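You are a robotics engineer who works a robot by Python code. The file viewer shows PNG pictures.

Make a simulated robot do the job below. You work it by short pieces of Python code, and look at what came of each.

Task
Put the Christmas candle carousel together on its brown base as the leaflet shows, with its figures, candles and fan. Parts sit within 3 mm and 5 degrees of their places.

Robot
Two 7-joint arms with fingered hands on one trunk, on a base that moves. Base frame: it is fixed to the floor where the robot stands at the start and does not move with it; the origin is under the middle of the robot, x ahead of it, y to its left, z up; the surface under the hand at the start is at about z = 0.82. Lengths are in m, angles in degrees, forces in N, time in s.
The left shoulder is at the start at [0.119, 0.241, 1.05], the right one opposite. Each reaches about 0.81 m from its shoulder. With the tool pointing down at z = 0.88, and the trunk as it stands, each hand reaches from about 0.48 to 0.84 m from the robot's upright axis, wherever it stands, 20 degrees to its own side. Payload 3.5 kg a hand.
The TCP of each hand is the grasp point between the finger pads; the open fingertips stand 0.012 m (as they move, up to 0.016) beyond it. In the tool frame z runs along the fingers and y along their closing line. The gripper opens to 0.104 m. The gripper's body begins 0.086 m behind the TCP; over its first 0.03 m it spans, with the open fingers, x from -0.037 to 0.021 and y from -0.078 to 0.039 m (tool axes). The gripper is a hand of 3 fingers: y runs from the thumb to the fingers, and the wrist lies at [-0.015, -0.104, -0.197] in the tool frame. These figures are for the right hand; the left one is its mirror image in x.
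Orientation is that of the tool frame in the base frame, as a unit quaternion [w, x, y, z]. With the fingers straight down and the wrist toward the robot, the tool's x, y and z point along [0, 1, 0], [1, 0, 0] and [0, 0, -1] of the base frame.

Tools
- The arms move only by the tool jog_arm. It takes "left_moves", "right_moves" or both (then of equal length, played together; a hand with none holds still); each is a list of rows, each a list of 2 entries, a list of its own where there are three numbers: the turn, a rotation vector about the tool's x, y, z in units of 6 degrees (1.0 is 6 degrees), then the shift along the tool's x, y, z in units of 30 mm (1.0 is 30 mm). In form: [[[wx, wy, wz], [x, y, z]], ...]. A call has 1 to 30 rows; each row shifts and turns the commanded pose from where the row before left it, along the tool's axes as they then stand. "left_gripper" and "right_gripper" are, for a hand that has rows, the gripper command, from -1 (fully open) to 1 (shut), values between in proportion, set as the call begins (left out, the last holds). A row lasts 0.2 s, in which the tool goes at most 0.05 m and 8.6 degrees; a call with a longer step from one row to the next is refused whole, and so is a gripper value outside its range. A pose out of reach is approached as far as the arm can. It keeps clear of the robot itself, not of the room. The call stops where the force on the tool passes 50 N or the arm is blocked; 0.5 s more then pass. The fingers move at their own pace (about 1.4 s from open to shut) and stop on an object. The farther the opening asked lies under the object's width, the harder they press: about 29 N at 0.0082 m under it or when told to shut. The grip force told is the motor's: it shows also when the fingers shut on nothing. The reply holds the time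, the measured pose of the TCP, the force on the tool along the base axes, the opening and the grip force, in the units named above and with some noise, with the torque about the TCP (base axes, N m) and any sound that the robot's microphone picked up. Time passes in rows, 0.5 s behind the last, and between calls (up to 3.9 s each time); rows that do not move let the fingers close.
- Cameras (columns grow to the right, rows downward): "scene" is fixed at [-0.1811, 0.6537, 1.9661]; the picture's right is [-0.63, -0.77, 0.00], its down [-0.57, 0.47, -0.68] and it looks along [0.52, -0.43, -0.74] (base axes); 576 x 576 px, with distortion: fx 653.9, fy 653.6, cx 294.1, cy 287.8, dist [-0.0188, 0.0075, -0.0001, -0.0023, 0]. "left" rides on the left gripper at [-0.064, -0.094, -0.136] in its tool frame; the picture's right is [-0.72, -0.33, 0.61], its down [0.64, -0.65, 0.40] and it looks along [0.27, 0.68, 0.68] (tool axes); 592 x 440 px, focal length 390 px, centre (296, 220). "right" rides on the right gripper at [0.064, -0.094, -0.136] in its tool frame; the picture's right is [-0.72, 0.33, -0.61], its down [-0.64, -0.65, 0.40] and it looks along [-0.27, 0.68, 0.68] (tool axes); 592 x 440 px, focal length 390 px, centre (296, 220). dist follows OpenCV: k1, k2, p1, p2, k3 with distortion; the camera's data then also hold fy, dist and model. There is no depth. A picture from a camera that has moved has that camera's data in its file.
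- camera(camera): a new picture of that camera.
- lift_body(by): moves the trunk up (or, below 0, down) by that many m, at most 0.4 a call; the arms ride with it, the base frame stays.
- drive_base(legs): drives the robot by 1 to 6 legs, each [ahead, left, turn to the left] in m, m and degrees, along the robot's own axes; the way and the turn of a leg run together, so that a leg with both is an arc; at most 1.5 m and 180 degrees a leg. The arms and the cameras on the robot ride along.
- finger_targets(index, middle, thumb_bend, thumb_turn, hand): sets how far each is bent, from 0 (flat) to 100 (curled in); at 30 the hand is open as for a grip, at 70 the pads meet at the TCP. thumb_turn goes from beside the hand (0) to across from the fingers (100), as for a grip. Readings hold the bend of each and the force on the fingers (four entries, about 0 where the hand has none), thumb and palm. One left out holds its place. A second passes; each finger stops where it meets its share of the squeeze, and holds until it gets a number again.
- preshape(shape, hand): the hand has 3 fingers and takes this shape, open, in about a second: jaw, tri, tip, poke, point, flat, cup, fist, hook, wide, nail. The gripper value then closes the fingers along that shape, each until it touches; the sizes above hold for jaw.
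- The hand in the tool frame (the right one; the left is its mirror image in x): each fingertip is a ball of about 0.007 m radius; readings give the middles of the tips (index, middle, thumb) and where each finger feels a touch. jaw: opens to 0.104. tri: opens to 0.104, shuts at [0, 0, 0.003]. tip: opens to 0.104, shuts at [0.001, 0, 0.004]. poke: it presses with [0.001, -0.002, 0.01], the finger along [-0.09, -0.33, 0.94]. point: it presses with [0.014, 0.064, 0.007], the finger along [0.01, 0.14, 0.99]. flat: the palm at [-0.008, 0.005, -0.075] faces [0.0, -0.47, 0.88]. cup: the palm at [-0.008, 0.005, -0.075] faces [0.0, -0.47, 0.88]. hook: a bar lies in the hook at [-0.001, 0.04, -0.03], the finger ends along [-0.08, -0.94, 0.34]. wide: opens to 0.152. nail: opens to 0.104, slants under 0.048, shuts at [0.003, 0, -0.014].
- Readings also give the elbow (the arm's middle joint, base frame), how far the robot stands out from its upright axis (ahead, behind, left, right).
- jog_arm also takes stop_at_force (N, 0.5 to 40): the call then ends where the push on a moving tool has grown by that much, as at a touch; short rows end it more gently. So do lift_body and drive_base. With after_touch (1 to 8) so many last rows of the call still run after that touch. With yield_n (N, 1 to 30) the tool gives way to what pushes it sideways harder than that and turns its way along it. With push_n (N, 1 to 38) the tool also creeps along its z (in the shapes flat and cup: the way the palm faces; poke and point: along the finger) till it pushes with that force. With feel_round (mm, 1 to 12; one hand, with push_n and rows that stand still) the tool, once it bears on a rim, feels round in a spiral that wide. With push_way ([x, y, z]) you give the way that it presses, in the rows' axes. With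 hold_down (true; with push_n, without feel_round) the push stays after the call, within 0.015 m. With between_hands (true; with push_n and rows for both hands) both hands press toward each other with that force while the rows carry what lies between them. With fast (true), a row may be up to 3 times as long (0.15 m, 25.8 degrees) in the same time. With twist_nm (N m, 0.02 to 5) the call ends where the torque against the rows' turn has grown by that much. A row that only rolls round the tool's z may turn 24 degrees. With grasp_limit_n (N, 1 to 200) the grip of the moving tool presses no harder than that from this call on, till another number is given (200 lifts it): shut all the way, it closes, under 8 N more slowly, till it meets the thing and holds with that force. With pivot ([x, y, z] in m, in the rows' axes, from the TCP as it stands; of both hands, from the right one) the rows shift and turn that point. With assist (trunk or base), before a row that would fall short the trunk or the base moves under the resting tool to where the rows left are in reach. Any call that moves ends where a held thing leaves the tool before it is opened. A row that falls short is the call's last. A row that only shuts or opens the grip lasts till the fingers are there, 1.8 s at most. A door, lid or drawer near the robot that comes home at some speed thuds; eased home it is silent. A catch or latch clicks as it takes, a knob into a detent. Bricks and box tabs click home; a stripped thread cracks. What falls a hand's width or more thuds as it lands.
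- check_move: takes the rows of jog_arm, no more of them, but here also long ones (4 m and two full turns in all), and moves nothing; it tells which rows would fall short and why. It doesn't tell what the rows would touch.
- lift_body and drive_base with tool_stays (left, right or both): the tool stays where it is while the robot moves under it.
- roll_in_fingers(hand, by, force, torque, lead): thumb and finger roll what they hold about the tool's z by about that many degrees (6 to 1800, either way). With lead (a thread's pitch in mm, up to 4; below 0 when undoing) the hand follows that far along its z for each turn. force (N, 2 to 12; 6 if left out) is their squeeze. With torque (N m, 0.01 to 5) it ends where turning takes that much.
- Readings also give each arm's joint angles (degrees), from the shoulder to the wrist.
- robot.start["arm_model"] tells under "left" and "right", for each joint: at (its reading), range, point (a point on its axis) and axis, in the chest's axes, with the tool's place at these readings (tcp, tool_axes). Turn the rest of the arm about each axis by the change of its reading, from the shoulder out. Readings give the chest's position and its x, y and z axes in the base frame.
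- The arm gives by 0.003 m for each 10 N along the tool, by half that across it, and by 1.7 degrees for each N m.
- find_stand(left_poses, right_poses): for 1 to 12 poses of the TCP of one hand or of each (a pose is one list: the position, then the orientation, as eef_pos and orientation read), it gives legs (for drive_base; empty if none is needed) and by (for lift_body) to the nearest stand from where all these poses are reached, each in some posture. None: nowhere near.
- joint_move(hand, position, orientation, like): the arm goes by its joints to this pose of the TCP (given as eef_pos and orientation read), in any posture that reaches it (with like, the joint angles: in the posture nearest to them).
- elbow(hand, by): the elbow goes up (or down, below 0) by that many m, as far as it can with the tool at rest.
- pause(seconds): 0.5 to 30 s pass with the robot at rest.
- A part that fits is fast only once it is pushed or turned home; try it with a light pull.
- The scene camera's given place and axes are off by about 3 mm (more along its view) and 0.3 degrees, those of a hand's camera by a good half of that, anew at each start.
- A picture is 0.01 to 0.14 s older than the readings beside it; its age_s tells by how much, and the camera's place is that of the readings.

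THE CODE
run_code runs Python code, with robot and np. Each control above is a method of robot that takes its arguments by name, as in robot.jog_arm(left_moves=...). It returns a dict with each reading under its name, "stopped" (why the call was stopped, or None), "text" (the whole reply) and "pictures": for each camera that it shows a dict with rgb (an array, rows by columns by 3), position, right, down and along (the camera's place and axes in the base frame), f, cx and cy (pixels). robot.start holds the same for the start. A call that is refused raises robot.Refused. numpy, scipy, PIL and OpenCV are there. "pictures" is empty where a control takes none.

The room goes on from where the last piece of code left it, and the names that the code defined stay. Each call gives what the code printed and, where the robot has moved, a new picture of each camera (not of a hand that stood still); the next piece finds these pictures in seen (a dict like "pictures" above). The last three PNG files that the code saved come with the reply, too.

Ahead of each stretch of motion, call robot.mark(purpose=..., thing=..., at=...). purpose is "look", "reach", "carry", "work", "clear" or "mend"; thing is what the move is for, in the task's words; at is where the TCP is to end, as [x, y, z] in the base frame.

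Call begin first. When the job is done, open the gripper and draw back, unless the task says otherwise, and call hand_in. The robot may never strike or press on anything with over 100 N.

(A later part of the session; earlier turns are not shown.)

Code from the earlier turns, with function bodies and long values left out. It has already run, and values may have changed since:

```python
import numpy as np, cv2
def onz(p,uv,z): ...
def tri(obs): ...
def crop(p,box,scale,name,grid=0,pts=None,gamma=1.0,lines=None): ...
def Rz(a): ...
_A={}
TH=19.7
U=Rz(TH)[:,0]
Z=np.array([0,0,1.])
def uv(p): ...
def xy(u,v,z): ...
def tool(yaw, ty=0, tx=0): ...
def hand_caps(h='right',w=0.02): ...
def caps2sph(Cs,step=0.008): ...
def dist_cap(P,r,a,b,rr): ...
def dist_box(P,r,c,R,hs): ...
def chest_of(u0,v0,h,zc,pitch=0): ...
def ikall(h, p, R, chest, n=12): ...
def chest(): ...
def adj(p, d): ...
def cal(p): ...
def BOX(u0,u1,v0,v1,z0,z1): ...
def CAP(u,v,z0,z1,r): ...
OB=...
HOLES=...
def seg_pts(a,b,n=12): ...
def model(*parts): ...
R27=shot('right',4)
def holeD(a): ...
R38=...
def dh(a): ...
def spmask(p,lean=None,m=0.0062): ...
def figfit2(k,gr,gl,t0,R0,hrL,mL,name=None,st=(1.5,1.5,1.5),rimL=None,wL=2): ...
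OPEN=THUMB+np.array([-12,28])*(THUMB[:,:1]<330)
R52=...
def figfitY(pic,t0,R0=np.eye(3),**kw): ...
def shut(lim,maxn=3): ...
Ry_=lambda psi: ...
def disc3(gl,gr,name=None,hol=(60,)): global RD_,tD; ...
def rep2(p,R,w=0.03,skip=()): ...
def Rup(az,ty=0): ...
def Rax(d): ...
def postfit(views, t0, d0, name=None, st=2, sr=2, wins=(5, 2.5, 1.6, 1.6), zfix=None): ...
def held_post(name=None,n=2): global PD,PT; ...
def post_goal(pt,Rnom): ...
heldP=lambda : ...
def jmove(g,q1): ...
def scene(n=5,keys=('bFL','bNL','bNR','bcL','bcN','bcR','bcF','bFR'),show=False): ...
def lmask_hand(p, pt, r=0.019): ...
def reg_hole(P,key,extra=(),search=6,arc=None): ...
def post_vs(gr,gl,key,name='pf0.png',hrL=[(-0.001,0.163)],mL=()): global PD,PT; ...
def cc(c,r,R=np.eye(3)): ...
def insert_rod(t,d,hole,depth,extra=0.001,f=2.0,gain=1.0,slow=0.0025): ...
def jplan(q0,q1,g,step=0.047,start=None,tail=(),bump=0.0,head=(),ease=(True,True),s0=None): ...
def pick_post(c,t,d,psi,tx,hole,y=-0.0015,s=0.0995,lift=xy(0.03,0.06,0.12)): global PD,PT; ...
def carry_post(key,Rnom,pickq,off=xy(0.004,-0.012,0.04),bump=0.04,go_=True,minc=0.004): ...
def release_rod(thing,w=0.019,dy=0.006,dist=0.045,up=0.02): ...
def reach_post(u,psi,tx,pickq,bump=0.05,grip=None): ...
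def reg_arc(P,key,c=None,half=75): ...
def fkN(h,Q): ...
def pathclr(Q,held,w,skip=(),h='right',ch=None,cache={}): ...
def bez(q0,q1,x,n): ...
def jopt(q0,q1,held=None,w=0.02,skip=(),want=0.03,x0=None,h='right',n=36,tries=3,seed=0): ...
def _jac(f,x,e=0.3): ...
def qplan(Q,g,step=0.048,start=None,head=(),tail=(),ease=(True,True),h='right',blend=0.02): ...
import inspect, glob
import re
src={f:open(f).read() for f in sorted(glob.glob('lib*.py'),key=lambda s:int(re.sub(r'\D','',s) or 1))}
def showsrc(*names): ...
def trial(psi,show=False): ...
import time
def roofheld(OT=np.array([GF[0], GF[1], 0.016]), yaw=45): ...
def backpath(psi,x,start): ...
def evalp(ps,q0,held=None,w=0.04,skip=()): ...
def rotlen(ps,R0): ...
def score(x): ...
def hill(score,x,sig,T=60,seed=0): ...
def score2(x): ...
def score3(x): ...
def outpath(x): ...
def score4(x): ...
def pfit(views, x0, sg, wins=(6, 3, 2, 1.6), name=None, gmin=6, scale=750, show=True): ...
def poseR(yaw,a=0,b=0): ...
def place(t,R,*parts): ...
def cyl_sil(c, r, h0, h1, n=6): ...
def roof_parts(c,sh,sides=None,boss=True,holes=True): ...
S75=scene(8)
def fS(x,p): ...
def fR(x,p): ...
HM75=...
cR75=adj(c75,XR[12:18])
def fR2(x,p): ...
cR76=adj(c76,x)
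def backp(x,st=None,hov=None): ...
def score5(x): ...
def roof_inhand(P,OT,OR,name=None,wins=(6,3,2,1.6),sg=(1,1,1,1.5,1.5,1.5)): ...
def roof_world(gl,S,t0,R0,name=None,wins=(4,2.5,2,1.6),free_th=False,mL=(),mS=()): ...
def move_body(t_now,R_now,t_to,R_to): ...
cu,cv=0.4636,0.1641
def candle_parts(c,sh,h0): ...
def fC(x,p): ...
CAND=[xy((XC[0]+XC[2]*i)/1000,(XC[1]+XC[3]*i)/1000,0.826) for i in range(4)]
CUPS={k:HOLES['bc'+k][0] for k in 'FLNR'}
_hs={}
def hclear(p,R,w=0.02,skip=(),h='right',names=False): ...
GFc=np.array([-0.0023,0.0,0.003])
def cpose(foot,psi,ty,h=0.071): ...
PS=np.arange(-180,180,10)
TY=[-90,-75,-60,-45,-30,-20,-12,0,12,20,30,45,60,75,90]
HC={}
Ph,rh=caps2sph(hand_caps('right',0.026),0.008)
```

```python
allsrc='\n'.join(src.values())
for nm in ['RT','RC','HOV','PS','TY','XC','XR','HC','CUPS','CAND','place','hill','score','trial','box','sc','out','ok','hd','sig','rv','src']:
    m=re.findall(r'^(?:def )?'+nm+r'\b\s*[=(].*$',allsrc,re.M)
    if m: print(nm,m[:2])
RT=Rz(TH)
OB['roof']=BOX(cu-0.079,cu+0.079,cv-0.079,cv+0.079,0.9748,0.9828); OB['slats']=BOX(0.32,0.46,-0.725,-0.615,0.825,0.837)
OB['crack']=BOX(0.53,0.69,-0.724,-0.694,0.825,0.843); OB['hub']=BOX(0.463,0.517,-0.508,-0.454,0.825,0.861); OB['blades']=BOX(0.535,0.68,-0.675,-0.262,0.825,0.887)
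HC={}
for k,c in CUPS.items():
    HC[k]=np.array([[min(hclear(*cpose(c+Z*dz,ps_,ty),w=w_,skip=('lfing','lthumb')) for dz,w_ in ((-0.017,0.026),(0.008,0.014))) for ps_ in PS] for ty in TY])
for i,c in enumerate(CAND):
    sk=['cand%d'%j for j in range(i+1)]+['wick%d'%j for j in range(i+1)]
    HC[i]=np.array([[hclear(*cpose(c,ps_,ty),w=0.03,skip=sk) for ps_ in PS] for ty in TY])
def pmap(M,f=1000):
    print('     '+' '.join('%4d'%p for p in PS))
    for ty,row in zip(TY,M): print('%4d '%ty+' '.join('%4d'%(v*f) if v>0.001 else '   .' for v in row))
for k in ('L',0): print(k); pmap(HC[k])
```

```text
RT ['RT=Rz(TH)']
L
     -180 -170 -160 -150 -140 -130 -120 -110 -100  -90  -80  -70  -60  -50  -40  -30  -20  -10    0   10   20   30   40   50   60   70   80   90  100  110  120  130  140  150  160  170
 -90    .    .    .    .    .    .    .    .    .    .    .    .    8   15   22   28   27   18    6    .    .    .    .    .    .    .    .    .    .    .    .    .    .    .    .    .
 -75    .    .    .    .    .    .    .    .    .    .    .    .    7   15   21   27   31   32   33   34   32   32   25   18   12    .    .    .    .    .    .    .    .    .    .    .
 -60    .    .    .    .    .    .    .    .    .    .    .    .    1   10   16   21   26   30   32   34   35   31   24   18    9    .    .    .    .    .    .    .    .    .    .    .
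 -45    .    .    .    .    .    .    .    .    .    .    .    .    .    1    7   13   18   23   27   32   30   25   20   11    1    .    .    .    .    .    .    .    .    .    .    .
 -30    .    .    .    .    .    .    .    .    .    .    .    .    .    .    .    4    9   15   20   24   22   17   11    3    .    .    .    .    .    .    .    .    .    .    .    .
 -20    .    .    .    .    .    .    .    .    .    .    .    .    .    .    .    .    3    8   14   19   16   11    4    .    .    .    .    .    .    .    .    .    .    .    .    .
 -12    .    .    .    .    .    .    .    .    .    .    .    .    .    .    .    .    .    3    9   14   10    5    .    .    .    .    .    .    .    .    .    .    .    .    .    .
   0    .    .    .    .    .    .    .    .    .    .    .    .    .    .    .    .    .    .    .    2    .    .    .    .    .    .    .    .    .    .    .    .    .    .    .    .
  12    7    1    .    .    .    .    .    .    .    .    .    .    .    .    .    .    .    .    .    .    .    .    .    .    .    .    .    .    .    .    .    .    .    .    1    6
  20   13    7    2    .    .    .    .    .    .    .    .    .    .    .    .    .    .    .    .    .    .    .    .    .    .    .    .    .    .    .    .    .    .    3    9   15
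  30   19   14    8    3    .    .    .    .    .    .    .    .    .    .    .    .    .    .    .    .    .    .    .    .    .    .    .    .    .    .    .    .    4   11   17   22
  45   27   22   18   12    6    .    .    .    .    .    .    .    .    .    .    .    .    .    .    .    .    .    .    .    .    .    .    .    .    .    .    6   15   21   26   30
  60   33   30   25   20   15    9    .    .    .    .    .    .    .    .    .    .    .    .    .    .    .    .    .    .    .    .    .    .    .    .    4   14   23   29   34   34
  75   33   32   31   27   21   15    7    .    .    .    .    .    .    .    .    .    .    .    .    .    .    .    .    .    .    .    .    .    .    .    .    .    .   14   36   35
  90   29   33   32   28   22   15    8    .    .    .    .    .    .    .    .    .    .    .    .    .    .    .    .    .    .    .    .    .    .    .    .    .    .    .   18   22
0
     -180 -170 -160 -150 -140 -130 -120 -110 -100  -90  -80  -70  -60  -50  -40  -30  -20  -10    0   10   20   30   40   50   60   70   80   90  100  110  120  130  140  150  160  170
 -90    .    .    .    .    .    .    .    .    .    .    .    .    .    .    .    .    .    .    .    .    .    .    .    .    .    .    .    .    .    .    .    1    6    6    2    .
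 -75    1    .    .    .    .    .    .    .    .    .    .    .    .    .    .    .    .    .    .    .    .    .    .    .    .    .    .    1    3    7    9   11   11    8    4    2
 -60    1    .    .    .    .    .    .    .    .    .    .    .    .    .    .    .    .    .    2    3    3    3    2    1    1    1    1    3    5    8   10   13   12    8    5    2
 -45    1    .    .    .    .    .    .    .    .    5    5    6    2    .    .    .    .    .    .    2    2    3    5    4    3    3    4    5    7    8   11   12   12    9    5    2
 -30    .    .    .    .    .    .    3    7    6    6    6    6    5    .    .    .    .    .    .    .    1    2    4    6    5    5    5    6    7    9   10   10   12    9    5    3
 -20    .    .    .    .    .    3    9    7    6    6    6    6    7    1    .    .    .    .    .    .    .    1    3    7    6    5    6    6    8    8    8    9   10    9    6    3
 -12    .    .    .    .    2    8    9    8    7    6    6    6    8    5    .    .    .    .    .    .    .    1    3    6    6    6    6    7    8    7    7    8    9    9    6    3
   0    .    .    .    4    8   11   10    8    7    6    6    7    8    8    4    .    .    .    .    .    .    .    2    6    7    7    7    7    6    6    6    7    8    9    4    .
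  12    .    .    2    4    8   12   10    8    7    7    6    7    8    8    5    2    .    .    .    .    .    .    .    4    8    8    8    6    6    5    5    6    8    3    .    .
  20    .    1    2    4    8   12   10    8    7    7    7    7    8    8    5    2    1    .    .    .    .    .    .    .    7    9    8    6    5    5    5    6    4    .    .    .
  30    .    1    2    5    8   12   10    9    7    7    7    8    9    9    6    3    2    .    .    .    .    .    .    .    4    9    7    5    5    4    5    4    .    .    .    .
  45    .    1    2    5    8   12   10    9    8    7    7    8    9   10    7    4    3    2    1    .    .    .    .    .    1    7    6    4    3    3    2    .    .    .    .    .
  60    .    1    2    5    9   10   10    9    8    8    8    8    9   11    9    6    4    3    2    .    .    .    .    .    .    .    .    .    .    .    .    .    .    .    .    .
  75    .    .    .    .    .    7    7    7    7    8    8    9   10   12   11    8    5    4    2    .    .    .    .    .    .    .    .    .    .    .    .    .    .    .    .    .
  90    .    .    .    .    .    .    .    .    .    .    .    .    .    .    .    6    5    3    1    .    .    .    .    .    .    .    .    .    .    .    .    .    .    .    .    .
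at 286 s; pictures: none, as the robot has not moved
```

```python
def stand_ch(u0,v0,h,zc): return chest_of(u0,v0,h,zc,6.75+(1.2185-zc)/0.163*9.35)
print(stand_ch(-0.018,0.012,23,1.2185)[0],chest()[0])
def armq(p,R,ch,skip=(),h='right',n=8,w=0.02):
    sols=[q for sw,q in ikall(h,p,R,ch,n) if q[1]<90]
    if not sols: return None
    Qs=np.array(sols); cp,cR=ch; tp,tR,J=fkN(h,Qs); s=np.linspace(0,1,6)[None,:,None]
    d,ds,_,_=pathclr(Qs,None,w,skip,h,ch)
    A=np.concatenate([(J[:,2]+(J[:,3]-J[:,2])*0.3)[:,None]*(1-s)+J[:,3][:,None]*s,J[:,3][:,None]*(1-s)+J[:,5][:,None]*s],1); ra=np.tile(np.r_[[0.055]*6,[0.05]*6],len(Qs)); Pw=A.reshape(-1,3)@cR.T+cp
    da=np.min([(dist_box(Pw,ra,*o[1:]) if o[0]=='b' else dist_cap(Pw,ra,*o[1:])).reshape(len(Qs),-1).min(1) for n_,o in OB.items() if n_ not in skip],0)
    rng=_A[h]['rng']; mg=np.minimum(Qs-rng[:,0],rng[:,1]-Qs); mg[:,3]=np.minimum(mg[:,3],Qs[:,3]-20); mg=mg.min(1)
    sc_=np.minimum(np.minimum(mg,(ds-0.04)*600),da*600); i=sc_.argmax(); return sc_[i],Qs[i],mg[i],ds[i],da[i]
def best_for(key,ch,tys,hmin):
    foot=(CUPS[key]-Z*0.012) if key in CUPS else CAND[key]+Z*0.01; o={}
    sh=ch[0]+ch[1]@np.array([0.02,-0.2405,0])
    for ty in tys:
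        b=(-99,None)
        for j,ps_ in enumerate(PS):
            if HC[key][TY.index(ty),j]<hmin: continue
            p,R=cpose(foot,ps_,ty)
            if np.linalg.norm(p+R@np.array([-0.015,-0.1043,-0.197])-sh)>0.575: continue
            a=armq(p,R,ch,skip=('lfing','lthumb'))
            if a and a[0]>b[0]: b=(a[0],ps_)
        if b[0]>3: o[ty]=(int(b[0]),int(b[1]))
    return o
tys=[-75,-60,-45,-30,-20,20,30,45,60,75]
t0=time.time()
for st in [(-0.018,0.012,23,1.2185),(-0.018,0.012,23,1.13),(-0.018,0.012,23,1.055)]:
    ch=stand_ch(*st); print(st,round(time.time()-t0))
    for key in ['L','N','F','R',0,1,2,3]: print('   ',key,best_for(key,ch,tys,0.009 if key in CUPS else 0.004))
```

```text
[0.0104 0.0342 1.2185] [0.0085 0.0348 1.2177]
(-0.018, 0.012, 23, 1.2185) 0
    L {-30: (6, 40), -20: (8, 30)}
    N {-75: (28, 150), -60: (24, 150), -45: (21, 140), -30: (23, 130), -20: (25, 120)}
    F {20: (38, 70), 30: (38, 60), 45: (36, 50), 60: (38, 40), 75: (34, 30)}
    R {-75: (53, 170), -60: (54, 170), -45: (53, 170), -30: (49, 160), -20: (31, -170), 20: (18, -20), 30: (16, 10), 45: (30, 30), 60: (47, 40), 75: (39, 40)}
    0 {-45: (11, 40), 20: (28, -90), 30: (37, -100), 45: (45, -110), 60: (48, -110), 75: (36, -100)}
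    1 {30: (22, -100), 45: (34, -100), 60: (38, -110), 75: (30, -100)}
    2 {45: (18, -100), 60: (24, -110), 75: (15, -100)}
    3 {}
(-0.018, 0.012, 23, 1.13) 4
    L {-60: (5, 60), -45: (6, 50), -30: (9, 40), -20: (11, 30)}
    N {-75: (9, 150), -60: (8, 150), -45: (6, 140), -30: (11, 130), -20: (14, 120)}
    F {20: (50, 70), 30: (49, 60), 45: (50, 50), 60: (49, 40), 75: (42, 30)}
    R {-75: (47, -180), -60: (46, -180), -45: (43, -180), -30: (42, 170), -20: (30, -170), 20: (6, -20), 30: (3, -30), 45: (15, 30), 60: (37, 50), 75: (35, 40)}
    0 {-45: (27, 40), -20: (16, -60), 20: (39, -90), 30: (45, -90), 45: (48, -90), 60: (45, -110), 75: (35, -90)}
    1 {-45: (14, 40), 20: (26, -90), 30: (37, -100), 45: (49, -110), 60: (47, -100), 75: (36, -100)}
    2 {30: (22, -100), 45: (37, -100), 60: (43, -100), 75: (35, -90)}
    3 {-60: (20, 30), -45: (12, 10), 45: (22, -100), 60: (32, -110)}
(-0.018, 0.012, 23, 1.055) 8
    L {-30: (3, 40), -20: (6, 30)}
    N {-30: (5, 130), -20: (9, 120)}
    F {20: (50, 70), 30: (49, 60), 45: (42, 50), 60: (33, 40), 75: (24, 40)}
    R {-75: (38, -170), -60: (37, -170), -45: (37, -180), -30: (35, 170), -20: (30, -170), 45: (6, 30), 60: (24, 50), 75: (12, 50)}
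    0 {-45: (29, 40), -30: (17, -60), -20: (21, -60), 20: (35, -80), 30: (40, -80), 45: (38, -70), 60: (36, -110), 75: (32, -70)}
    1 {-45: (19, 40), 20: (30, -90), 30: (41, -100), 45: (42, -110), 60: (37, -100), 75: (31, -80)}
    2 {20: (12, -90), 30: (29, -100), 45: (44, -110), 60: (41, -90), 75: (33, -80)}
    3 {-60: (30, 30), -45: (22, 10), 45: (32, -100), 60: (36, -100)}
at 286 s; pictures: none, as the robot has not moved
```

```python
a52=lambda x,y:np.array([60+x/3.2-.5,y/3.2-.5]); a27=lambda x,y:np.array([130+x/3.2-.5,y/3.2-.5]); a38=lambda x,y:np.array([200+x/4-.5,60+y/4-.5])
c52,c27,c38=cal(R52),cal(R27),cal(R38)
showsrc('tri')
pairs={'topNL':((479,607),(481,131)),'topNR':((524,624),(502,147)),'topFR':((534,556),(543,133)),'botNL':((439,657),(469,190)),'botNR':((483,672),(488,206)),'stemFR':((525,491),(585,141)),'padHi':((493,150),(700,40)),'padLo':((610,335),(775,192)),'rootHi':((487,497),(553,130))}
for k,(p1,p2) in pairs.items():
    o=tri([c52,c27],[a52(*p1),a27(*p2)]) if len(inspect.signature(tri).parameters)>1 else tri([(c52,a52(*p1)),(c27,a27(*p2))])
    P_=o[0] if isinstance(o,tuple) else o; print(k,(uv(P_)*1000).round(1),o[1:] if isinstance(o,tuple) else '')
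```

```text
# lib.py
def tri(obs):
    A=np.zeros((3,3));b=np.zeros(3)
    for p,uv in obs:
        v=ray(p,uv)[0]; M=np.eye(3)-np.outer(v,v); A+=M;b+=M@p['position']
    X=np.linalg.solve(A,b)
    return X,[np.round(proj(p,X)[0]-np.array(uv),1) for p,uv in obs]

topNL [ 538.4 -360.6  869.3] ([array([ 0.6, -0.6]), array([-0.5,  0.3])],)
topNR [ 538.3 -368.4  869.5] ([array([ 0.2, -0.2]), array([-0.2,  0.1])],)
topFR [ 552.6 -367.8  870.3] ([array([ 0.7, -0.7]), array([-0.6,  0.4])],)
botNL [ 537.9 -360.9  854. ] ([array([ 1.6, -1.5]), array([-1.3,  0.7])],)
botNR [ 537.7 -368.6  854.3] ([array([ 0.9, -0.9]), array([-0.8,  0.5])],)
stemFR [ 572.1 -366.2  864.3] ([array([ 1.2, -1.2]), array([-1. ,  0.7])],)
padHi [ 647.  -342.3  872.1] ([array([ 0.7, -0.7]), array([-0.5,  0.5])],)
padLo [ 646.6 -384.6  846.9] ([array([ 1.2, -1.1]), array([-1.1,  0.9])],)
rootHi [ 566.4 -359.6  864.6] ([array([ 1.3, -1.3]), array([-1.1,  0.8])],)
at 286 s; pictures: none, as the robot has not moved
```

```python
code16='''
def box_edges(c,lo,hi,n=8,skip=(),trim=0.0008):
    # visible edges of a box seen from c (object frame); skip: list of (axis,side) faces whose edges are left out
    lo=np.array(lo,float); hi=np.array(hi,float); B=[lo,hi]; vis=lambda ax,s:(c[ax]>hi[ax]) if s else (c[ax]<lo[ax]); out=[]
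    for ax in range(3):
        a1,a2=[k for k in range(3) if k!=ax]
        for s1 in (0,1):
            for s2 in (0,1):
                if not(vis(a1,s1) or vis(a2,s2)) or (a1,s1) in skip or (a2,s2) in skip: continue
                p=np.zeros(3); p[a1]=B[s1][a1]; p[a2]=B[s2][a2]; q=p.copy(); p[ax]=lo[ax]+trim; q[ax]=hi[ax]-trim; out.append(seg_pts(p,q,n))
    return out
def paddle_poly(sh):
    lb,wb,zs,gam,x0,w0,x1,w1,x2,w2,x3,th=sh[:12]
    return np.array([(x0,w0),(x1,w1),(x2,w2),(x3,0),(x2,-w2),(x1,-w1),(x0,-w0)])/1000
def blade_parts(c,sh,hb=0.015,block=True,pad=True,fix=None):
    lb,wb,zs,gam,x0,w0,x1,w1,x2,w2,x3,th=sh[:12]; out=[]; c=c if fix is None else fix
    if block: out+=box_edges(c,(-lb/2000,-wb/2000,-hb),(lb/2000,wb/2000,0),7,skip=[(2,0)])
    if pad:
        Pp=paddle_poly(sh); e=np.array([0,np.cos(np.radians(gam)),np.sin(np.radians(gam))]); nrm=np.cross([1,0,0],e); o=np.array([0,0,-zs/1000])
        for i,(a,b) in enumerate(zip(Pp[:-1],Pp[1:])):
            A=o+np.array([a[0],0,0])+e*a[1]; B=o+np.array([b[0],0,0])+e*b[1]; outw=np.cross(B-A,nrm); outw*=np.sign(outw@((A+B)/2-o-np.array([0.06,0,0])))
            w=c-(A+B)/2; s=np.sign(w@nrm)*(-1 if w@outw>0 else 1)
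            out.append(seg_pts(A+nrm*s*th/2000,B+nrm*s*th/2000,22 if i in (0,5) else 5))
    return out
'''
open('lib16.py','w').write(code16); exec(code16)
BSH=np.array([14.3,7.8,9.5,31,21,7.5,101,24.8,105,14,106.5,2.5])
def mkB(idx,ci):
    def f(x,p):
        pp=adj(p,x[17+6*ci:23+6*ci]) if ci is not None else p; Ps=[]
        for i in idx:
            t=xy((x[0]+x[4]*i)/1000,(x[1]-x[3]*i)/1000,x[2]/1000); R=poseR(0.3); fx=R.T@(p['position']-xy(0.545,-0.291-0.073*i,0.869))
            Ps.append(place(t,R,*blade_parts(None,x[5:17],fix=fx)))
        return (pp,)+model(*Ps)
    return f
x0=np.r_[545.3,-291.5,869.5,73,0,BSH,np.zeros(18)]; sg=np.r_[2,2,1,.5,.5,.5,.3,2,3,2,2,2,2,3,5,3,.5,np.tile([1,1,1,.1,.1,.1],3)]
x,sd=pfit([(c52,mkB([0,1,2],0),[OPEN,HM75]),(c27,mkB([1,2],1),[HM75]),(c38,mkB([0],2),[HM75])],x0,sg,wins=(6,4,2.5,2,1.6),name='pf0.png',scale=600,gmin=5)
print(x.round(2)); print(sd.round(2))
```

```text
pfit med 0.24 n [272, 223, 113]
[ 546.9  -295.67  868.63   68.83    0.7    15.03    7.5    10.48   31.02   21.25    5.88  101.81   25.55  107.38   22.01  117.86    1.57   -1.06   -1.98
   -1.32   -0.19    0.4     0.41   -1.89    2.09   -3.35   -0.15    0.32    0.36   -0.39   -2.1     2.21   -0.06    0.42    0.6 ]
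[0.74 0.61 0.61 0.2  0.1  0.09 0.05 0.11 0.15 1.94 0.48 0.41 0.11 0.52 0.33 0.46 0.12 0.58 0.6  0.6  0.06 0.05 0.05 0.65 0.72 0.7  0.06 0.06 0.05 0.64 0.66
 0.69 0.09 0.08 0.07]
at 286 s; pictures: pf0.png
```

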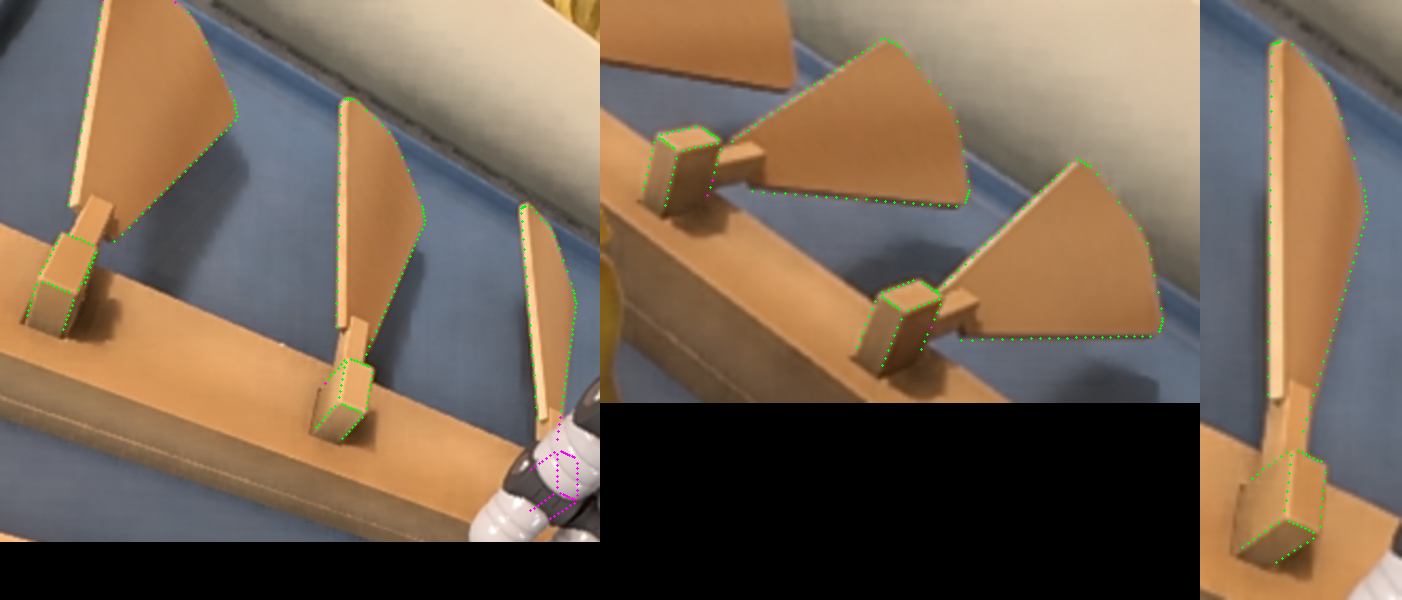

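```python
BSH=x[5:17].copy(); BSH[11]=2.5
b75=lambda x,y:np.array([x/4-.5,y/4-.5])
for nm,px in (('b5 NL',(677,325)),('b5 NR',(718,342)),('b5 FR',(718,275)),('b4 NL',(188,125)),('b4 NR',(247,150))): print(nm,(uv(onz(cR75,b75(*px),0.8690))*1000).round(1))
def fB(x,p):
    Ps=[]
    for i in range(6):
        t=xy((x[0]+x[4]*i)/1000,(x[1]-x[3]*i)/1000,x[2]/1000); R=poseR(1.3); fx=R.T@(p['position']-xy(0.545,-0.296-0.07*i,0.869))
        Ps.append(place(t,R,*blade_parts(None,BSH,fix=fx,block=p['cam']!='scene')))
    return (p,)+model(*Ps)
P5=uv(onz(cR75,b75(697,333),0.869))*1000
x,sd=pfit([(cR75,fB,[HM75]),(cR76,fB,[HM75]),(S75,fB,[])],[P5[0]+7.5-8,P5[1]+350,869,70,1.6],[3,3,1,1,.5],wins=(5,3,2,1.6),name='pf0.png',scale=550,gmin=5); print(x.round(2),sd.round(2)); XB=x
BLD=[xy((x[0]+x[4]*i)/1000,(x[1]-x[3]*i)/1000,x[2]/1000) for i in range(6)]
```

```text
b5 NL [ 543.  -632.3  869. ]
b5 NR [ 543.1 -639.2  869. ]
b5 FR [ 558.  -638.8  869. ]
b4 NL [ 541.8 -564.2  869. ]
b4 NR [ 541.8 -571.2  869. ]
  pfit med 0.24 n [145, 30, 384]
[ 542.59 -294.3   868.56   68.18    1.69] [0.29 0.12 0.08 0.03 0.06]
at 286 s; pictures: pf0.png
```

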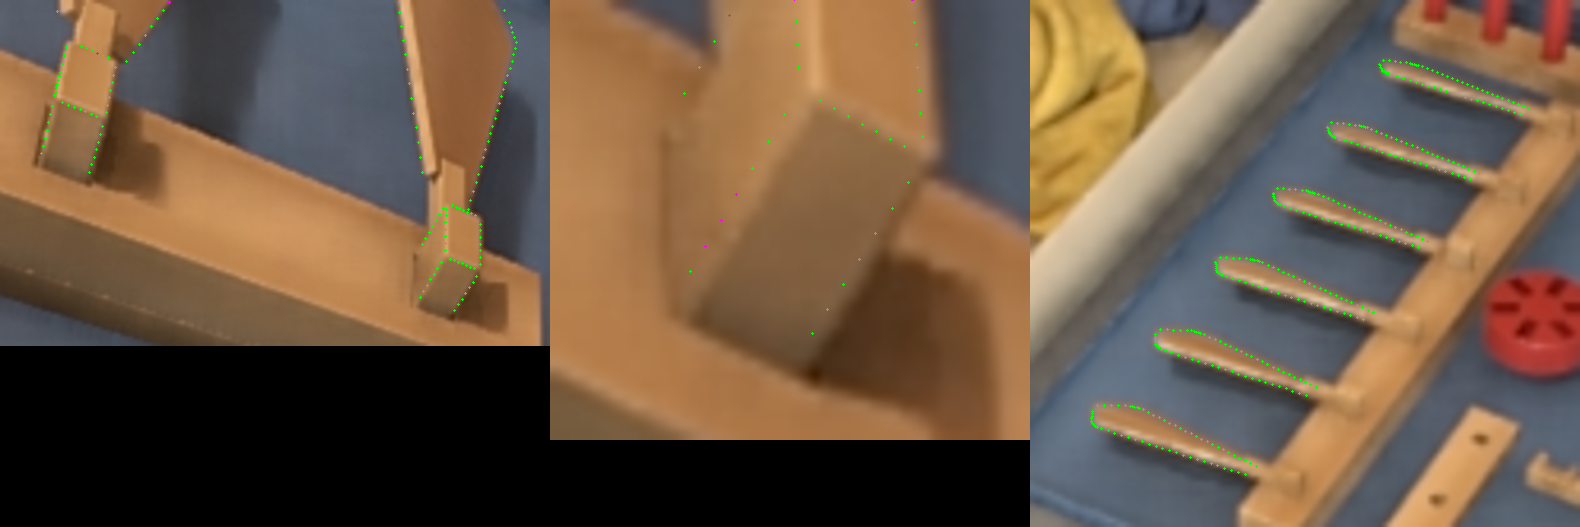

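```python
OB.pop('blades',None)
OB['brack']=BOX(0.526,0.567,-0.657,-0.273,0.825,0.854)
for i,b in enumerate(BLD):
    a=uv(b); OB['bl%d'%i]=BOX(a[0]-0.008,a[0]+0.118,a[1]-0.022,a[1]+0.025,0.845,0.873)
for i,c in enumerate(CAND):
    sk=['cand%d'%j for j in range(i+1)]+['wick%d'%j for j in range(i+1)]
    HC[i]=np.array([[hclear(*cpose(c,ps_,ty),w=0.03,skip=sk) for ps_ in PS] for ty in TY])
pmap(HC[1])
tys=[-75,-60,-45,-30,-20,45,60,75]
t0=time.time()
for st in [(-0.018,0.012,23,1.15),(-0.018,0.012,38,1.15),(-0.018,0.012,38,1.2185),(-0.018,-0.08,38,1.2185),(-0.018,-0.08,50,1.17),(-0.018,0.09,30,1.12),(-0.018,-0.15,20,1.2185),(-0.018,0.2,23,1.2185)]:
    ch=stand_ch(*st); print(st,round(time.time()-t0))
    for key in ['L','N','F','R',0,1,2,3]: print('   ',key,best_for(key,ch,tys,0.009 if key in CUPS else 0.007))
```

```text
20  -10    0   10   20   30   40   50   60   70   80   90  100  110  120  130  140  150  160  170
 -90    .    .    .    .    .    .    .    .    .    .    .    .    .    .    .    .    .    .    .    .    .    .    .    .    .    .    .    .    .    .    .    .    5    5    1    .
 -75    1    .    .    .    .    .    .    .    .    .    .    .    .    .    .    .    .    .    2    3    4    6    9    9    9   11   11   15   19   23   19   15   11    8    4    2
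 -60    1    .    .    .    .    .    .    .    .    .    .    .    .    .    .    .    .    .    2    3    3    4    7   10   14   18   20   22   25   24   20   16   12    8    5    2
 -45    1    .    .    .    .    .    .    .    .    .    .    9    2    .    .    .    .    .    .    2    2    3    5    8   12   16   20   24   28   24   20   16   12    9    5    2
 -30    .    .    .    .    .    .    3    9   15   20   19   12    5    .    .    .    .    .    .    .    1    2    4    7   11   15   19   23   27   25   21   17   13    9    5    3
 -20    .    .    .    .    .    3    9   15   20   24   19   14    8    1    .    .    .    .    .    .    .    1    3    7   10   14   18   22   26   25   21   17   13    9    6    3
 -12    .    .    .    .    2    8   14   19   23   24   20   15   11    5    .    .    .    .    .    .    .    1    3    6   10   14   18   22   26   25   21   17   13    9    6    3
   0    .    .    .    4    8   11   15   20   23   24   20   16   12    8    4    .    .    .    .    .    .    .    2    6   10   14   18   22   26   25   21   17   13    9    4    .
  12    .    .    2    4    8   12   16   20   23   24   20   16   12    8    5    2    .    .    .    .    .    .    .    4    9   14   19   23   27   25   19   14    8    3    .    .
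  20    .    1    2    4    8   12   16   20   24   24   20   16   12    8    5    2    1    .    .    .    .    .    .    .    7   13   18   23   26   21   15    9    4    .    .    .
  30    .    1    2    5    8   12   16   20   24   25   21   17   13    9    6    3    2    .    .    .    .    .    .    .    4   11   17   22   21   16   10    4    .    .    .    .
  45    .    1    2    5    8   12   16   20   24   26   22   18   14   10    7    4    3    2    1    .    .    .    .    .    1    7   14   15   14    8    2    .    .    .    .    .
  60    .    1    2    5    9   13   17   21   25   27   24   20   16   12    9    6    4    3    2    .    .    .    .    .    .    .    .    .    .    .    .    .    .    .    .    .
  75    .    .    .    .    .    6   17   21   25   27   26   22   18   14   11    8    5    4    2    .    .    .    .    .    .    .    .    .    .    .    .    .    .    .    .    .
  90    .    .    .    .    .    .    .    .    .    .    .    .    .    .    .    6    5    3    1    .    .    .    .    .    .    .    .    .    .    .    .    .    .    .    .    .
(-0.018, 0.012, 23, 1.15) 0
    L {-60: (5, 60), -45: (5, 50), -30: (9, 40), -20: (11, 30)}
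    N {-75: (12, 150), -60: (11, 150), -45: (9, 140), -30: (13, 130), -20: (16, 120)}
    F {45: (50, 50), 60: (49, 40), 75: (37, 30)}
    R {-75: (45, -180), -60: (47, -180), -45: (43, -180), -30: (45, 170), -20: (31, -170), 45: (18, 30), 60: (41, 50), 75: (36, 40)}
    0 {-75: (42, 40), -60: (39, 40), -20: (12, -60), 45: (50, -90), 60: (48, -90), 75: (36, -100)}
    1 {-75: (35, 40), -60: (30, 40), 45: (46, -110), 60: (50, -100), 75: (35, -90)}
    2 {-75: (25, 40), -60: (18, 40), 45: (34, -100), 60: (41, -110), 75: (31, -100)}
    3 {-60: (24, 10), 45: (18, -100), 60: (27, -110), 75: (16, -90)}
(-0.018, 0.012, 38, 1.15) 3
    L {-75: (3, 60), -60: (8, 60), -45: (11, 50), -30: (17, 40), -20: (20, 30)}
    N {}
    F {-30: (4, -50), -20: (9, -60), 45: (50, 50), 60: (49, 40), 75: (38, 30)}
    R {-75: (41, -180), -60: (38, -170), -45: (37, -170), -30: (35, -180), -20: (35, -180), 45: (7, 30), 60: (30, 50), 75: (31, 40)}
    0 {-75: (25, 40), -60: (19, 40), 45: (45, -110), 60: (43, -100), 75: (33, -100)}
    1 {-75: (16, 40), 45: (39, -110), 60: (40, -100), 75: (36, -100)}
    2 {45: (27, -110), 60: (35, -110), 75: (28, -100)}
    3 {-60: (17, 10), 60: (21, -110)}
(-0.018, 0.012, 38, 1.2185) 5
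    L {-75: (8, 60), -60: (13, 60), -45: (19, 50), -30: (25, 40), -20: (29, 30)}
    N {-75: (17, 150), -60: (12, 150), -45: (9, 70), -30: (9, 130), -20: (11, 120)}
    F {45: (50, 50), 60: (47, 40), 75: (43, 30)}
    R {-75: (47, 170), -60: (47, -180), -45: (46, -180), -30: (41, -180), -20: (36, -180), 45: (19, 30), 60: (43, 50), 75: (46, 50)}
    0 {45: (41, -110), 60: (44, -120), 75: (36, -110)}
    1 {45: (30, -110), 60: (34, -110), 75: (27, -110)}
    2 {45: (14, -110), 60: (21, -110), 75: (13, -110)}
    3 {}
(-0.018, -0.08, 38, 1.2185) 8
    L {-45: (3, 50), -30: (9, 40), -20: (12, 30)}
    N {-75: (26, 150), -60: (23, 150), -45: (22, 90), -30: (28, 70), -20: (27, 120), 75: (4, -40)}
    F {45: (47, 50), 60: (49, 40), 75: (42, 30)}
    R {-75: (53, -180), -60: (54, -180), -45: (53, -180), -30: (49, 170), -20: (38, -180), 45: (23, 30), 60: (47, 50), 75: (42, 50)}
    0 {-75: (38, 50), -60: (43, 50), -45: (36, 50), -30: (22, -70), -20: (41, -60), 45: (44, -70), 60: (41, -70), 75: (34, -80)}
    1 {-75: (39, 40), -60: (45, 40), -45: (27, 50), -20: (26, -60), 45: (47, -80), 60: (42, -80), 75: (35, -90)}
    2 {-75: (40, 40), -60: (40, 40), -45: (13, 50), 45: (51, -100), 60: (44, -90), 75: (36, -90)}
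    3 {-75: (30, 40), -60: (42, 10), -45: (33, 20), 45: (40, -100), 60: (42, -100), 75: (30, -90)}
(-0.018, -0.08, 50, 1.17) 12
    L {-75: (7, 60), -60: (13, 60), -45: (15, 50), -30: (20, 40), -20: (23, 30)}
    N {-75: (7, 150), -60: (7, 90), -45: (15, 70), -30: (10, 70), -20: (8, 120), 45: (6, -60)}
    F {-20: (6, -60), 45: (50, 50), 60: (49, 40), 75: (46, 30)}
    R {-75: (44, -170), -60: (43, -170), -45: (41, -170), -30: (39, -170), -20: (39, -180), 45: (7, 30), 60: (29, 50), 75: (38, 50)}
    0 {-75: (29, 50), -60: (31, 40), -45: (18, 50), -30: (20, -70), -20: (37, -60), 45: (36, -140), 60: (32, -80), 75: (30, -80)}
    1 {-75: (36, 40), -60: (34, 40), -20: (22, -60), 45: (43, -140), 60: (36, -80), 75: (35, -80)}
    2 {-75: (35, 40), -60: (32, 40), 45: (47, -120), 60: (41, -90), 75: (35, -90)}
    3 {-75: (26, 40), -60: (43, 10), -45: (28, 20), 45: (39, -100), 60: (42, -100), 75: (30, -90)}
(-0.018, 0.09, 30, 1.12) 16
    L {-60: (9, 60), -45: (13, 50), -30: (18, 40), -20: (21, 30)}
    N {45: (3, -130)}
    F {-30: (6, -50), -20: (10, -60), 45: (49, 50), 60: (47, 40), 75: (35, 30)}
    R {-75: (37, -180), -60: (37, -180), -45: (35, -180), -30: (33, -180), -20: (28, -180), 45: (9, 30), 60: (31, 50), 75: (29, 40)}
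    0 {45: (24, -120), 60: (34, -120), 75: (31, -110)}
    1 {60: (22, -120), 75: (21, -120)}
    2 {}
    3 {}
(-0.018, -0.15, 20, 1.2185) 17
    L {}
    N {-75: (30, 150), -60: (30, 150), -45: (26, 140), -30: (21, 130), -20: (17, 120)}
    F {}
    R {-75: (48, 140), -60: (48, 140), -45: (44, 150), -30: (33, 160), 45: (47, 30), 60: (48, 30), 75: (46, 20)}
    0 {-75: (48, 70), -60: (48, 70), -45: (49, 60), -30: (48, 50), -20: (42, 50), 45: (49, -40), 60: (47, -50), 75: (36, -50)}
    1 {-75: (50, 60), -60: (52, 60), -45: (55, 50), -30: (45, 50), -20: (39, -60), 45: (53, -70), 60: (51, -60), 75: (35, -60)}
    2 {-75: (50, 50), -60: (56, 40), -45: (48, 50), -30: (33, 50), -20: (17, -60), 45: (59, -70), 60: (55, -70), 75: (35, -60)}
    3 {-75: (43, 40), -60: (54, 30), -45: (50, 20), -30: (38, 20), -20: (16, 30), 45: (53, -90), 60: (45, -80), 75: (35, -80)}
(-0.018, 0.2, 23, 1.2185) 21
    L {-75: (17, 60), -60: (20, 60), -45: (16, 50), -30: (25, 40), -20: (27, 30)}
    N {-75: (22, 150), -60: (16, 150), -45: (8, 140), -30: (6, 130), -20: (6, 120), 45: (11, -130), 60: (6, -140)}
    F {-45: (10, -40), -30: (11, -60), -20: (11, -90), 45: (49, 50), 60: (41, 40), 75: (46, 30)}
    R {-75: (49, 150), -60: (43, 160), -45: (43, 160), -30: (39, 160), -20: (24, -160), 45: (33, 30), 60: (45, 30), 75: (46, 20)}
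    0 {}
    1 {}
    2 {}
    3 {}
at 286 s; pictures: none, as the robot has not moved
```

```python
import itertools
def blade_scores(ch,tys=(-30,-15,0,15,30)):
    A={};B={}
    for s in (1,-1):
        for ty in tys:
            for phi in (30,90,150,-150,-90,-30):
                R=tool(TH+phi+90*s,ty); p=xy(cu+0.024*np.cos(np.radians(phi)),cv+0.024*np.sin(np.radians(phi)),1.09); a=armq(p,R,ch,skip=('lfing','lthumb')); A[phi,s,ty]=a[0] if a else -9
            for i in range(6):
                R=tool(TH+90*s,ty); a=armq(BLD[i]+U*0.004+Z*0.01,R,ch,skip=('lfing','lthumb')); B[i,s,ty]=a[0] if a else -9
    return A,B
def assign(A,B,tys):
    phis=(30,90,150,-150,-90,-30); M={}
    for i in range(6):
        for phi in phis: M[i,phi]=max((min(A[phi,s,ty],B[i,s,ty])-0.1*abs(ty),s,ty) for s in (1,-1) for ty in tys)
    b=max(itertools.permutations(phis),key=lambda pm:(round(min(M[i,f][0] for i,f in enumerate(pm))),sum(M[i,f][0] for i,f in enumerate(pm))))
    return [(f,int(M[i,f][0]),M[i,f][1],M[i,f][2]) for i,f in enumerate(b)]
t0=time.time()
for st in [(-0.018,0.012,23,1.2185),(-0.018,-0.04,40,1.2185),(-0.018,-0.06,42,1.2185),(-0.018,-0.08,46,1.2185),(-0.018,-0.11,52,1.2185),(-0.018,-0.08,38,1.2185)]:
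    ch=stand_ch(*st); print(st,round(time.time()-t0))
    A,B=blade_scores(ch); print('   blades',assign(A,B,(-30,-15,0,15,30))); print('   upright',assign(A,B,(0,)))
    for key in ['L','N']: print('   ',key,best_for(key,ch,[-75,-60,-45,-30,-20],0.009))
    for key in [0,1]: print('   ',key,best_for(key,ch,[-75,-60,-45,-30,-20],0.01))
    print('    3',best_for(3,ch,[45,60,75],0.01))
```

```text
(-0.018, 0.012, 23, 1.2185) 0
   blades [(-90, 24, 1, 15), (30, 41, 1, -15), (-30, 33, 1, -15), (90, 31, -1, 15), (-150, 36, -1, 0), (150, 40, -1, 30)]
   upright [(30, 40, 1, 0), (-30, 36, 1, 0), (-90, 12, -1, 0), (150, 29, -1, 0), (-150, 36, -1, 0), (90, 21, -1, 0)]
    L {-30: (6, 40), -20: (8, 30)}
    N {-75: (28, 150), -60: (24, 150), -45: (21, 140), -30: (23, 130), -20: (25, 120)}
    0 {}
    1 {}
    3 {}
(-0.018, -0.04, 40, 1.2185) 2
   blades [(30, 32, 1, 0), (-30, 26, 1, 0), (90, 23, 1, -30), (150, 28, -1, 30), (-90, 27, -1, -15), (-150, 40, -1, 0)]
   upright [(30, 32, 1, 0), (-30, 26, 1, 0), (-90, 18, -1, 0), (90, 21, -1, 0), (150, 26, -1, 0), (-150, 40, -1, 0)]
    L {-75: (5, 60), -60: (13, 60), -45: (15, 50), -30: (20, 40), -20: (23, 30)}
    N {-75: (20, 150), -60: (16, 150), -45: (14, 80), -30: (17, 70), -20: (17, 120)}
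    0 {-60: (21, 50), -20: (13, -70)}
    1 {}
    3 {45: (23, -100), 60: (28, -110)}
(-0.018, -0.06, 42, 1.2185) 4
   blades [(-30, 30, 1, 0), (90, 29, 1, -30), (30, 24, 1, -30), (150, 26, -1, 0), (-90, 26, -1, -15), (-150, 38, -1, 0)]
   upright [(30, 30, 1, 0), (-30, 27, 1, 0), (-90, 17, 1, 0), (90, 20, -1, 0), (150, 27, -1, 0), (-150, 38, -1, 0)]
    L {-75: (4, 60), -60: (14, 60), -45: (16, 50), -30: (19, 40), -20: (22, 30)}
    N {-75: (21, 150), -60: (17, 150), -45: (15, 80), -30: (20, 70), -20: (19, 120)}
    0 {-60: (29, 50), -20: (23, -70)}
    1 {-60: (21, 50)}
    3 {45: (31, -100), 60: (35, -110)}
(-0.018, -0.08, 46, 1.2185) 6
   blades [(-30, 25, 1, 0), (90, 29, 1, -30), (30, 24, 1, -30), (150, 26, -1, 0), (-90, 24, -1, -15), (-150, 37, -1, 0)]
   upright [(30, 25, 1, 0), (-30, 22, 1, 0), (-90, 16, 1, 0), (90, 18, -1, 0), (150, 27, -1, 0), (-150, 37, -1, 0)]
    L {-75: (6, 60), -60: (14, 60), -45: (17, 50), -30: (22, 40), -20: (25, 30)}
    N {-75: (20, 150), -60: (16, 150), -45: (16, 90), -30: (20, 70), -20: (19, 120)}
    0 {-60: (33, 50), -30: (19, -70), -20: (30, -70)}
    1 {-60: (26, 50)}
    3 {45: (36, -100), 60: (39, -110)}
(-0.018, -0.11, 52, 1.2185) 9
   blades [(30, 25, 1, -15), (-30, 20, 1, -30), (90, 24, 1, -30), (150, 25, -1, 0), (-90, 24, -1, -15), (-150, 36, -1, 0)]
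   upright [(30, 20, 1, 0), (-30, 18, 1, 0), (90, 16, 1, 0), (-90, 22, -1, 0), (150, 27, -1, 0), (-150, 36, -1, 0)]
    L {-75: (10, 60), -60: (18, 60), -45: (21, 50), -30: (26, 40), -20: (29, 30)}
    N {-75: (20, 150), -60: (20, 90), -45: (17, 90), -30: (22, 70), -20: (19, 120)}
    0 {-60: (30, 50), -30: (27, -70), -20: (36, -70)}
    1 {-60: (32, 50), -20: (20, -70)}
    3 {45: (42, -100), 60: (43, -100), 75: (19, -80)}
(-0.018, -0.08, 38, 1.2185) 11
   blades [(-30, 37, 1, 15), (30, 32, 1, -30), (-90, 26, 1, 15), (90, 24, -1, 30), (150, 32, -1, 30), (-150, 36, -1, 15)]
   upright [(30, 36, 1, 0), (-30, 30, 1, 0), (-90, 22, 1, 0), (90, 19, -1, 0), (150, 29, -1, 0), (-150, 35, -1, 0)]
    L {-45: (3, 50), -30: (9, 40), -20: (12, 30)}
    N {-75: (26, 150), -60: (23, 150), -45: (22, 90), -30: (28, 70), -20: (27, 120)}
    0 {-60: (43, 50), -45: (19, 60), -30: (22, -70), -20: (33, -70)}
    1 {-60: (36, 50), -20: (13, -70)}
    3 {45: (40, -100), 60: (42, -100), 75: (21, -80)}
at 286 s; pictures: none, as the robot has not moved
```

```python
def opt_pose(key,ch,ty,psis,w=0.026):
    o=[]
    for ps_ in psis:
        if key in CUPS:
            hc=min(hclear(*cpose(CUPS[key]+Z*dz,ps_,ty),w=w_,skip=('lfing','lthumb'),names=True) for dz,w_ in ((-0.017,w),(0.008,0.014))); foot=CUPS[key]-Z*0.008
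        else:
            hc=hclear(*cpose(CAND[key],ps_,ty),w=0.028,skip=['cand%d'%j for j in range(key+1)]+['wick%d'%j for j in range(key+1)],names=True); foot=CAND[key]+Z*0.012
        a=armq(*cpose(foot,ps_,ty),ch,skip=('lfing','lthumb'),n=12)
        if a: o.append((min(a[0],hc[0]*1600),ps_,hc,a))
    if not o: return 'none'
    s_,ps_,hc,a=max(o,key=lambda z:z[0]); return 'psi %d hand %.0f(%s) m %.0f self %.0f arm %.0f q %s'%(ps_,hc[0]*1000,hc[1],a[2],a[3]*1000,a[4]*1000,a[1].round(0))
for st in [(-0.018,-0.08,47,1.2185),(-0.018,-0.10,52,1.2185)]:
    ch=stand_ch(*st); print(st)
    for ty in (-40,-50,-60,-70):
        print(' ty',ty); print('    L',opt_pose('L',ch,ty,range(30,75,3))); print('    0',opt_pose(0,ch,ty,range(30,90,3))); print('    N',opt_pose('N',ch,ty,range(60,160,5))); print('    1',opt_pose(1,ch,ty,range(30,90,3)))
    for ty in (55,65,75):
        print(' ty',ty); print('    F',opt_pose('F',ch,ty,range(20,90,5))); print('    R',opt_pose('R',ch,ty,range(-20,70,5))); print('    2',opt_pose(2,ch,ty,range(-130,-50,5))); print('    3',opt_pose(3,ch,ty,range(-130,-50,5)))
```

```text
(-0.018, -0.08, 47, 1.2185)
 ty -40
    L psi 45 hand 13(roof) m 21 self 75 arm 74 q [  90.    3. -108.   71.   42.  -94.   65.]
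    0 psi 51 hand 9(cand1) m 14 self 145 arm 163 q [ -32.   49.  130.   34.   57.  -83. -135.]
    N psi 75 hand 19(roof) m 20 self 90 arm 123 q [ 103.   12. -126.  124.   35.  -95.   83.]
    1 psi 45 hand 7(cand2) m 15 self 150 arm 136 q [ -27.   51.  124.   35.   56.  -75. -128.]
 ty -50
    L psi 51 hand 14(roof) m 18 self 70 arm 70 q [  87.    1. -110.   70.   35.  -97.   58.]
    0 psi 54 hand 11(cand1) m 20 self 132 arm 160 q [ -34.   41.  117.   40.   78.  -76. -142.]
    N psi 90 hand 31(roof) m 16 self 79 arm 86 q [ 33.  23. -66. 128. -22. -95.   3.]
    1 psi 51 hand 10(cand2) m 16 self 144 arm 134 q [ -26.   47.  124.   36.   63.  -74. -142.]
 ty -60
    L psi 60 hand 10(pNL) m 16 self 70 arm 63 q [  84.    1. -112.   74.   25.  -99.   51.]
    0 psi 54 hand 12(cand1) m 26 self 121 arm 133 q [-30.  35. 116.  46. -95.  72.  29.]
    N psi 90 hand 33(roof) m 20 self 68 arm 81 q [ 32.  22. -72. 124. -34. -95.   1.]
    1 psi 51 hand 11(cand2) m 24 self 133 arm 132 q [ -22.   41.  121.   44. -110.   71.   30.]
 ty -70
    L psi 63 hand 8(pNL) m 13 self 64 arm 56 q [  81.   -2. -114.   70.   17. -102.   45.]
    0 psi 54 hand 14(cand1) m 26 self 114 arm 102 q [-28.  32. 115.  46. -87.  69.  17.]
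    N psi 150 hand 12(pNR) m 18 self 89 arm 47 q [  -6.   25.  -13.  126.   62.  -41. -118.]
    1 psi 51 hand 13(cand2) m 25 self 125 arm 102 q [ -19.   38.  120.   45. -101.   67.   18.]
 ty 55
    F psi 50 hand 21(roof) m 53 self 140 arm 68 q [ 41.  47. -34.  73. 110. -47.   0.]
    R psi 35 hand 16(roof) m 25 self 93 arm 50 q [ -7.  25.  17. 119.  68. -59.  25.]
    2 psi -90 hand 27(cand3) m 44 self 116 arm 102 q [-17.  33.  96.  64.  25. -36.  62.]
    3 psi -105 hand 31(bl5) m 40 self 133 arm 91 q [ 17.  41. 107.  60. -18. -34.  64.]
 ty 65
    F psi 45 hand 21(pFR) m 43 self 137 arm 58 q [ 36.  47. -32.  71. 121. -43.  -4.]
    R psi 35 hand 21(roof) m 31 self 116 arm 77 q [-11.  35.  11. 113.  88. -43.  19.]
    2 psi -95 hand 27(cand3) m 45 self 110 arm 78 q [ -6.  30. 102.  65.  23. -28.  57.]
    3 psi -100 hand 28(bl5) m 38 self 124 arm 65 q [  5.  37. 104.  58.   5. -24.  62.]
 ty 75
    F psi 40 hand 19(pFR) m 46 self 120 arm 52 q [ 27.  37. -15.  70. 118. -46.  -4.]
    R psi 35 hand 24(pFR) m 38 self 112 arm 72 q [-11.  34.  10. 106. 105. -41.   7.]
    2 psi -95 hand 25(bl5) m 40 self 105 arm 63 q [-14.  28.  93.  60.  37. -12.  63.]
    3 psi -85 hand 11(bl5) m 19 self 138 arm 59 q [  2.  44. 125.  39.  62. -32.  -7.]
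(-0.018, -0.1, 52, 1.2185)
 ty -40
    L psi 45 hand 13(roof) m 26 self 76 arm 75 q [  98.    4. -121.   72.   54.  -88.   72.]
    0 psi 51 hand 9(cand1) m 18 self 131 arm 163 q [ -40.   41.  124.   38.   71.  -80. -132.]
    N psi 75 hand 19(roof) m 20 self 96 arm 122 q [ 103.   14. -127.  124.   36.  -95.   85.]
    1 psi 48 hand 8(cand2) m 12 self 145 arm 136 q [ -34.   48.  133.   32.   57.  -77. -132.]
 ty -50
    L psi 51 hand 14(roof) m 23 self 71 arm 75 q [  95.    1. -122.   71.   48.  -92.   65.]
    0 psi 54 hand 11(cand1) m 23 self 121 arm 160 q [ -36.   36.  123.   43.   77.  -77. -142.]
    N psi 90 hand 31(roof) m 16 self 67 arm 57 q [ 20.  18. -52. 128. -29. -91.  -8.]
    1 psi 51 hand 10(cand2) m 20 self 130 arm 134 q [ -35.   40.  119.   40.   76.  -71. -139.]
 ty -60
    L psi 57 hand 13(pNL) m 19 self 67 arm 71 q [  92.   -1. -124.   70.   40.  -96.   59.]
    0 psi 57 hand 13(cand1) m 21 self 116 arm 133 q [-35.  33. 123.  41. -95.  76.  25.]
    N psi 90 hand 33(roof) m 18 self 76 arm 81 q [ 31.  23. -69. 124. -35. -97.   2.]
    1 psi 54 hand 12(cand2) m 20 self 124 arm 132 q [-33.  37. 119.  40. -95.  69.  28.]
 ty -70
    L psi 63 hand 8(pNL) m 16 self 65 arm 66 q [  88.   -2. -126.   71.   31.  -99.   54.]
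    0 psi 54 hand 14(cand1) m 28 self 99 arm 102 q [-36.  25. 109.  48. -73.  63.  16.]
    N psi 100 hand 34(roof) m 19 self 68 arm 112 q [ 40.  31. -85. 125. -39. -94.   7.]
    1 psi 54 hand 14(bl5) m 21 self 117 arm 102 q [-30.  33. 117.  41. -86.  66.  15.]
 ty 55
    F psi 50 hand 21(roof) m 55 self 144 arm 68 q [ 34.  50. -27.  76. 109. -45.   2.]
    R psi 35 hand 16(roof) m 23 self 90 arm 50 q [-10.  23.  22. 121.  67. -58.  26.]
    2 psi -90 hand 27(cand3) m 45 self 107 arm 98 q [-20.  29. 102.  66.  25. -37.  62.]
    3 psi -105 hand 31(bl5) m 42 self 123 arm 91 q [ -6.  36.  99.  62. -12. -39.  88.]
 ty 65
    F psi 45 hand 21(pFR) m 44 self 141 arm 58 q [ 29.  49. -25.  74. 120. -41.  -3.]
    R psi 40 hand 19(roof) m 33 self 115 arm 79 q [-13.  35.  16. 111.  93. -46.  15.]
    2 psi -85 hand 26(cand3) m 39 self 105 arm 95 q [-21.  28. 105.  59.  54. -28.  38.]
    3 psi -100 hand 28(bl5) m 41 self 114 arm 65 q [-24.  32.  85.  61.  -6. -25. 116.]
 ty 75
    F psi 40 hand 19(pFR) m 47 self 123 arm 52 q [ 21.  39.  -9.  73. 117. -44.  -3.]
    R psi 35 hand 24(pFR) m 36 self 108 arm 73 q [-16.  32.  15. 108. 105. -40.   7.]
    2 psi -95 hand 25(bl5) m 38 self 100 arm 60 q [ -9.  26. 109.  62.  47. -18.  39.]
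    3 psi -85 hand 11(bl5) m 23 self 128 arm 59 q [ -7.  39. 122.  43.  70. -29.  -1.]
at 286 s; pictures: none, as the robot has not moved
```

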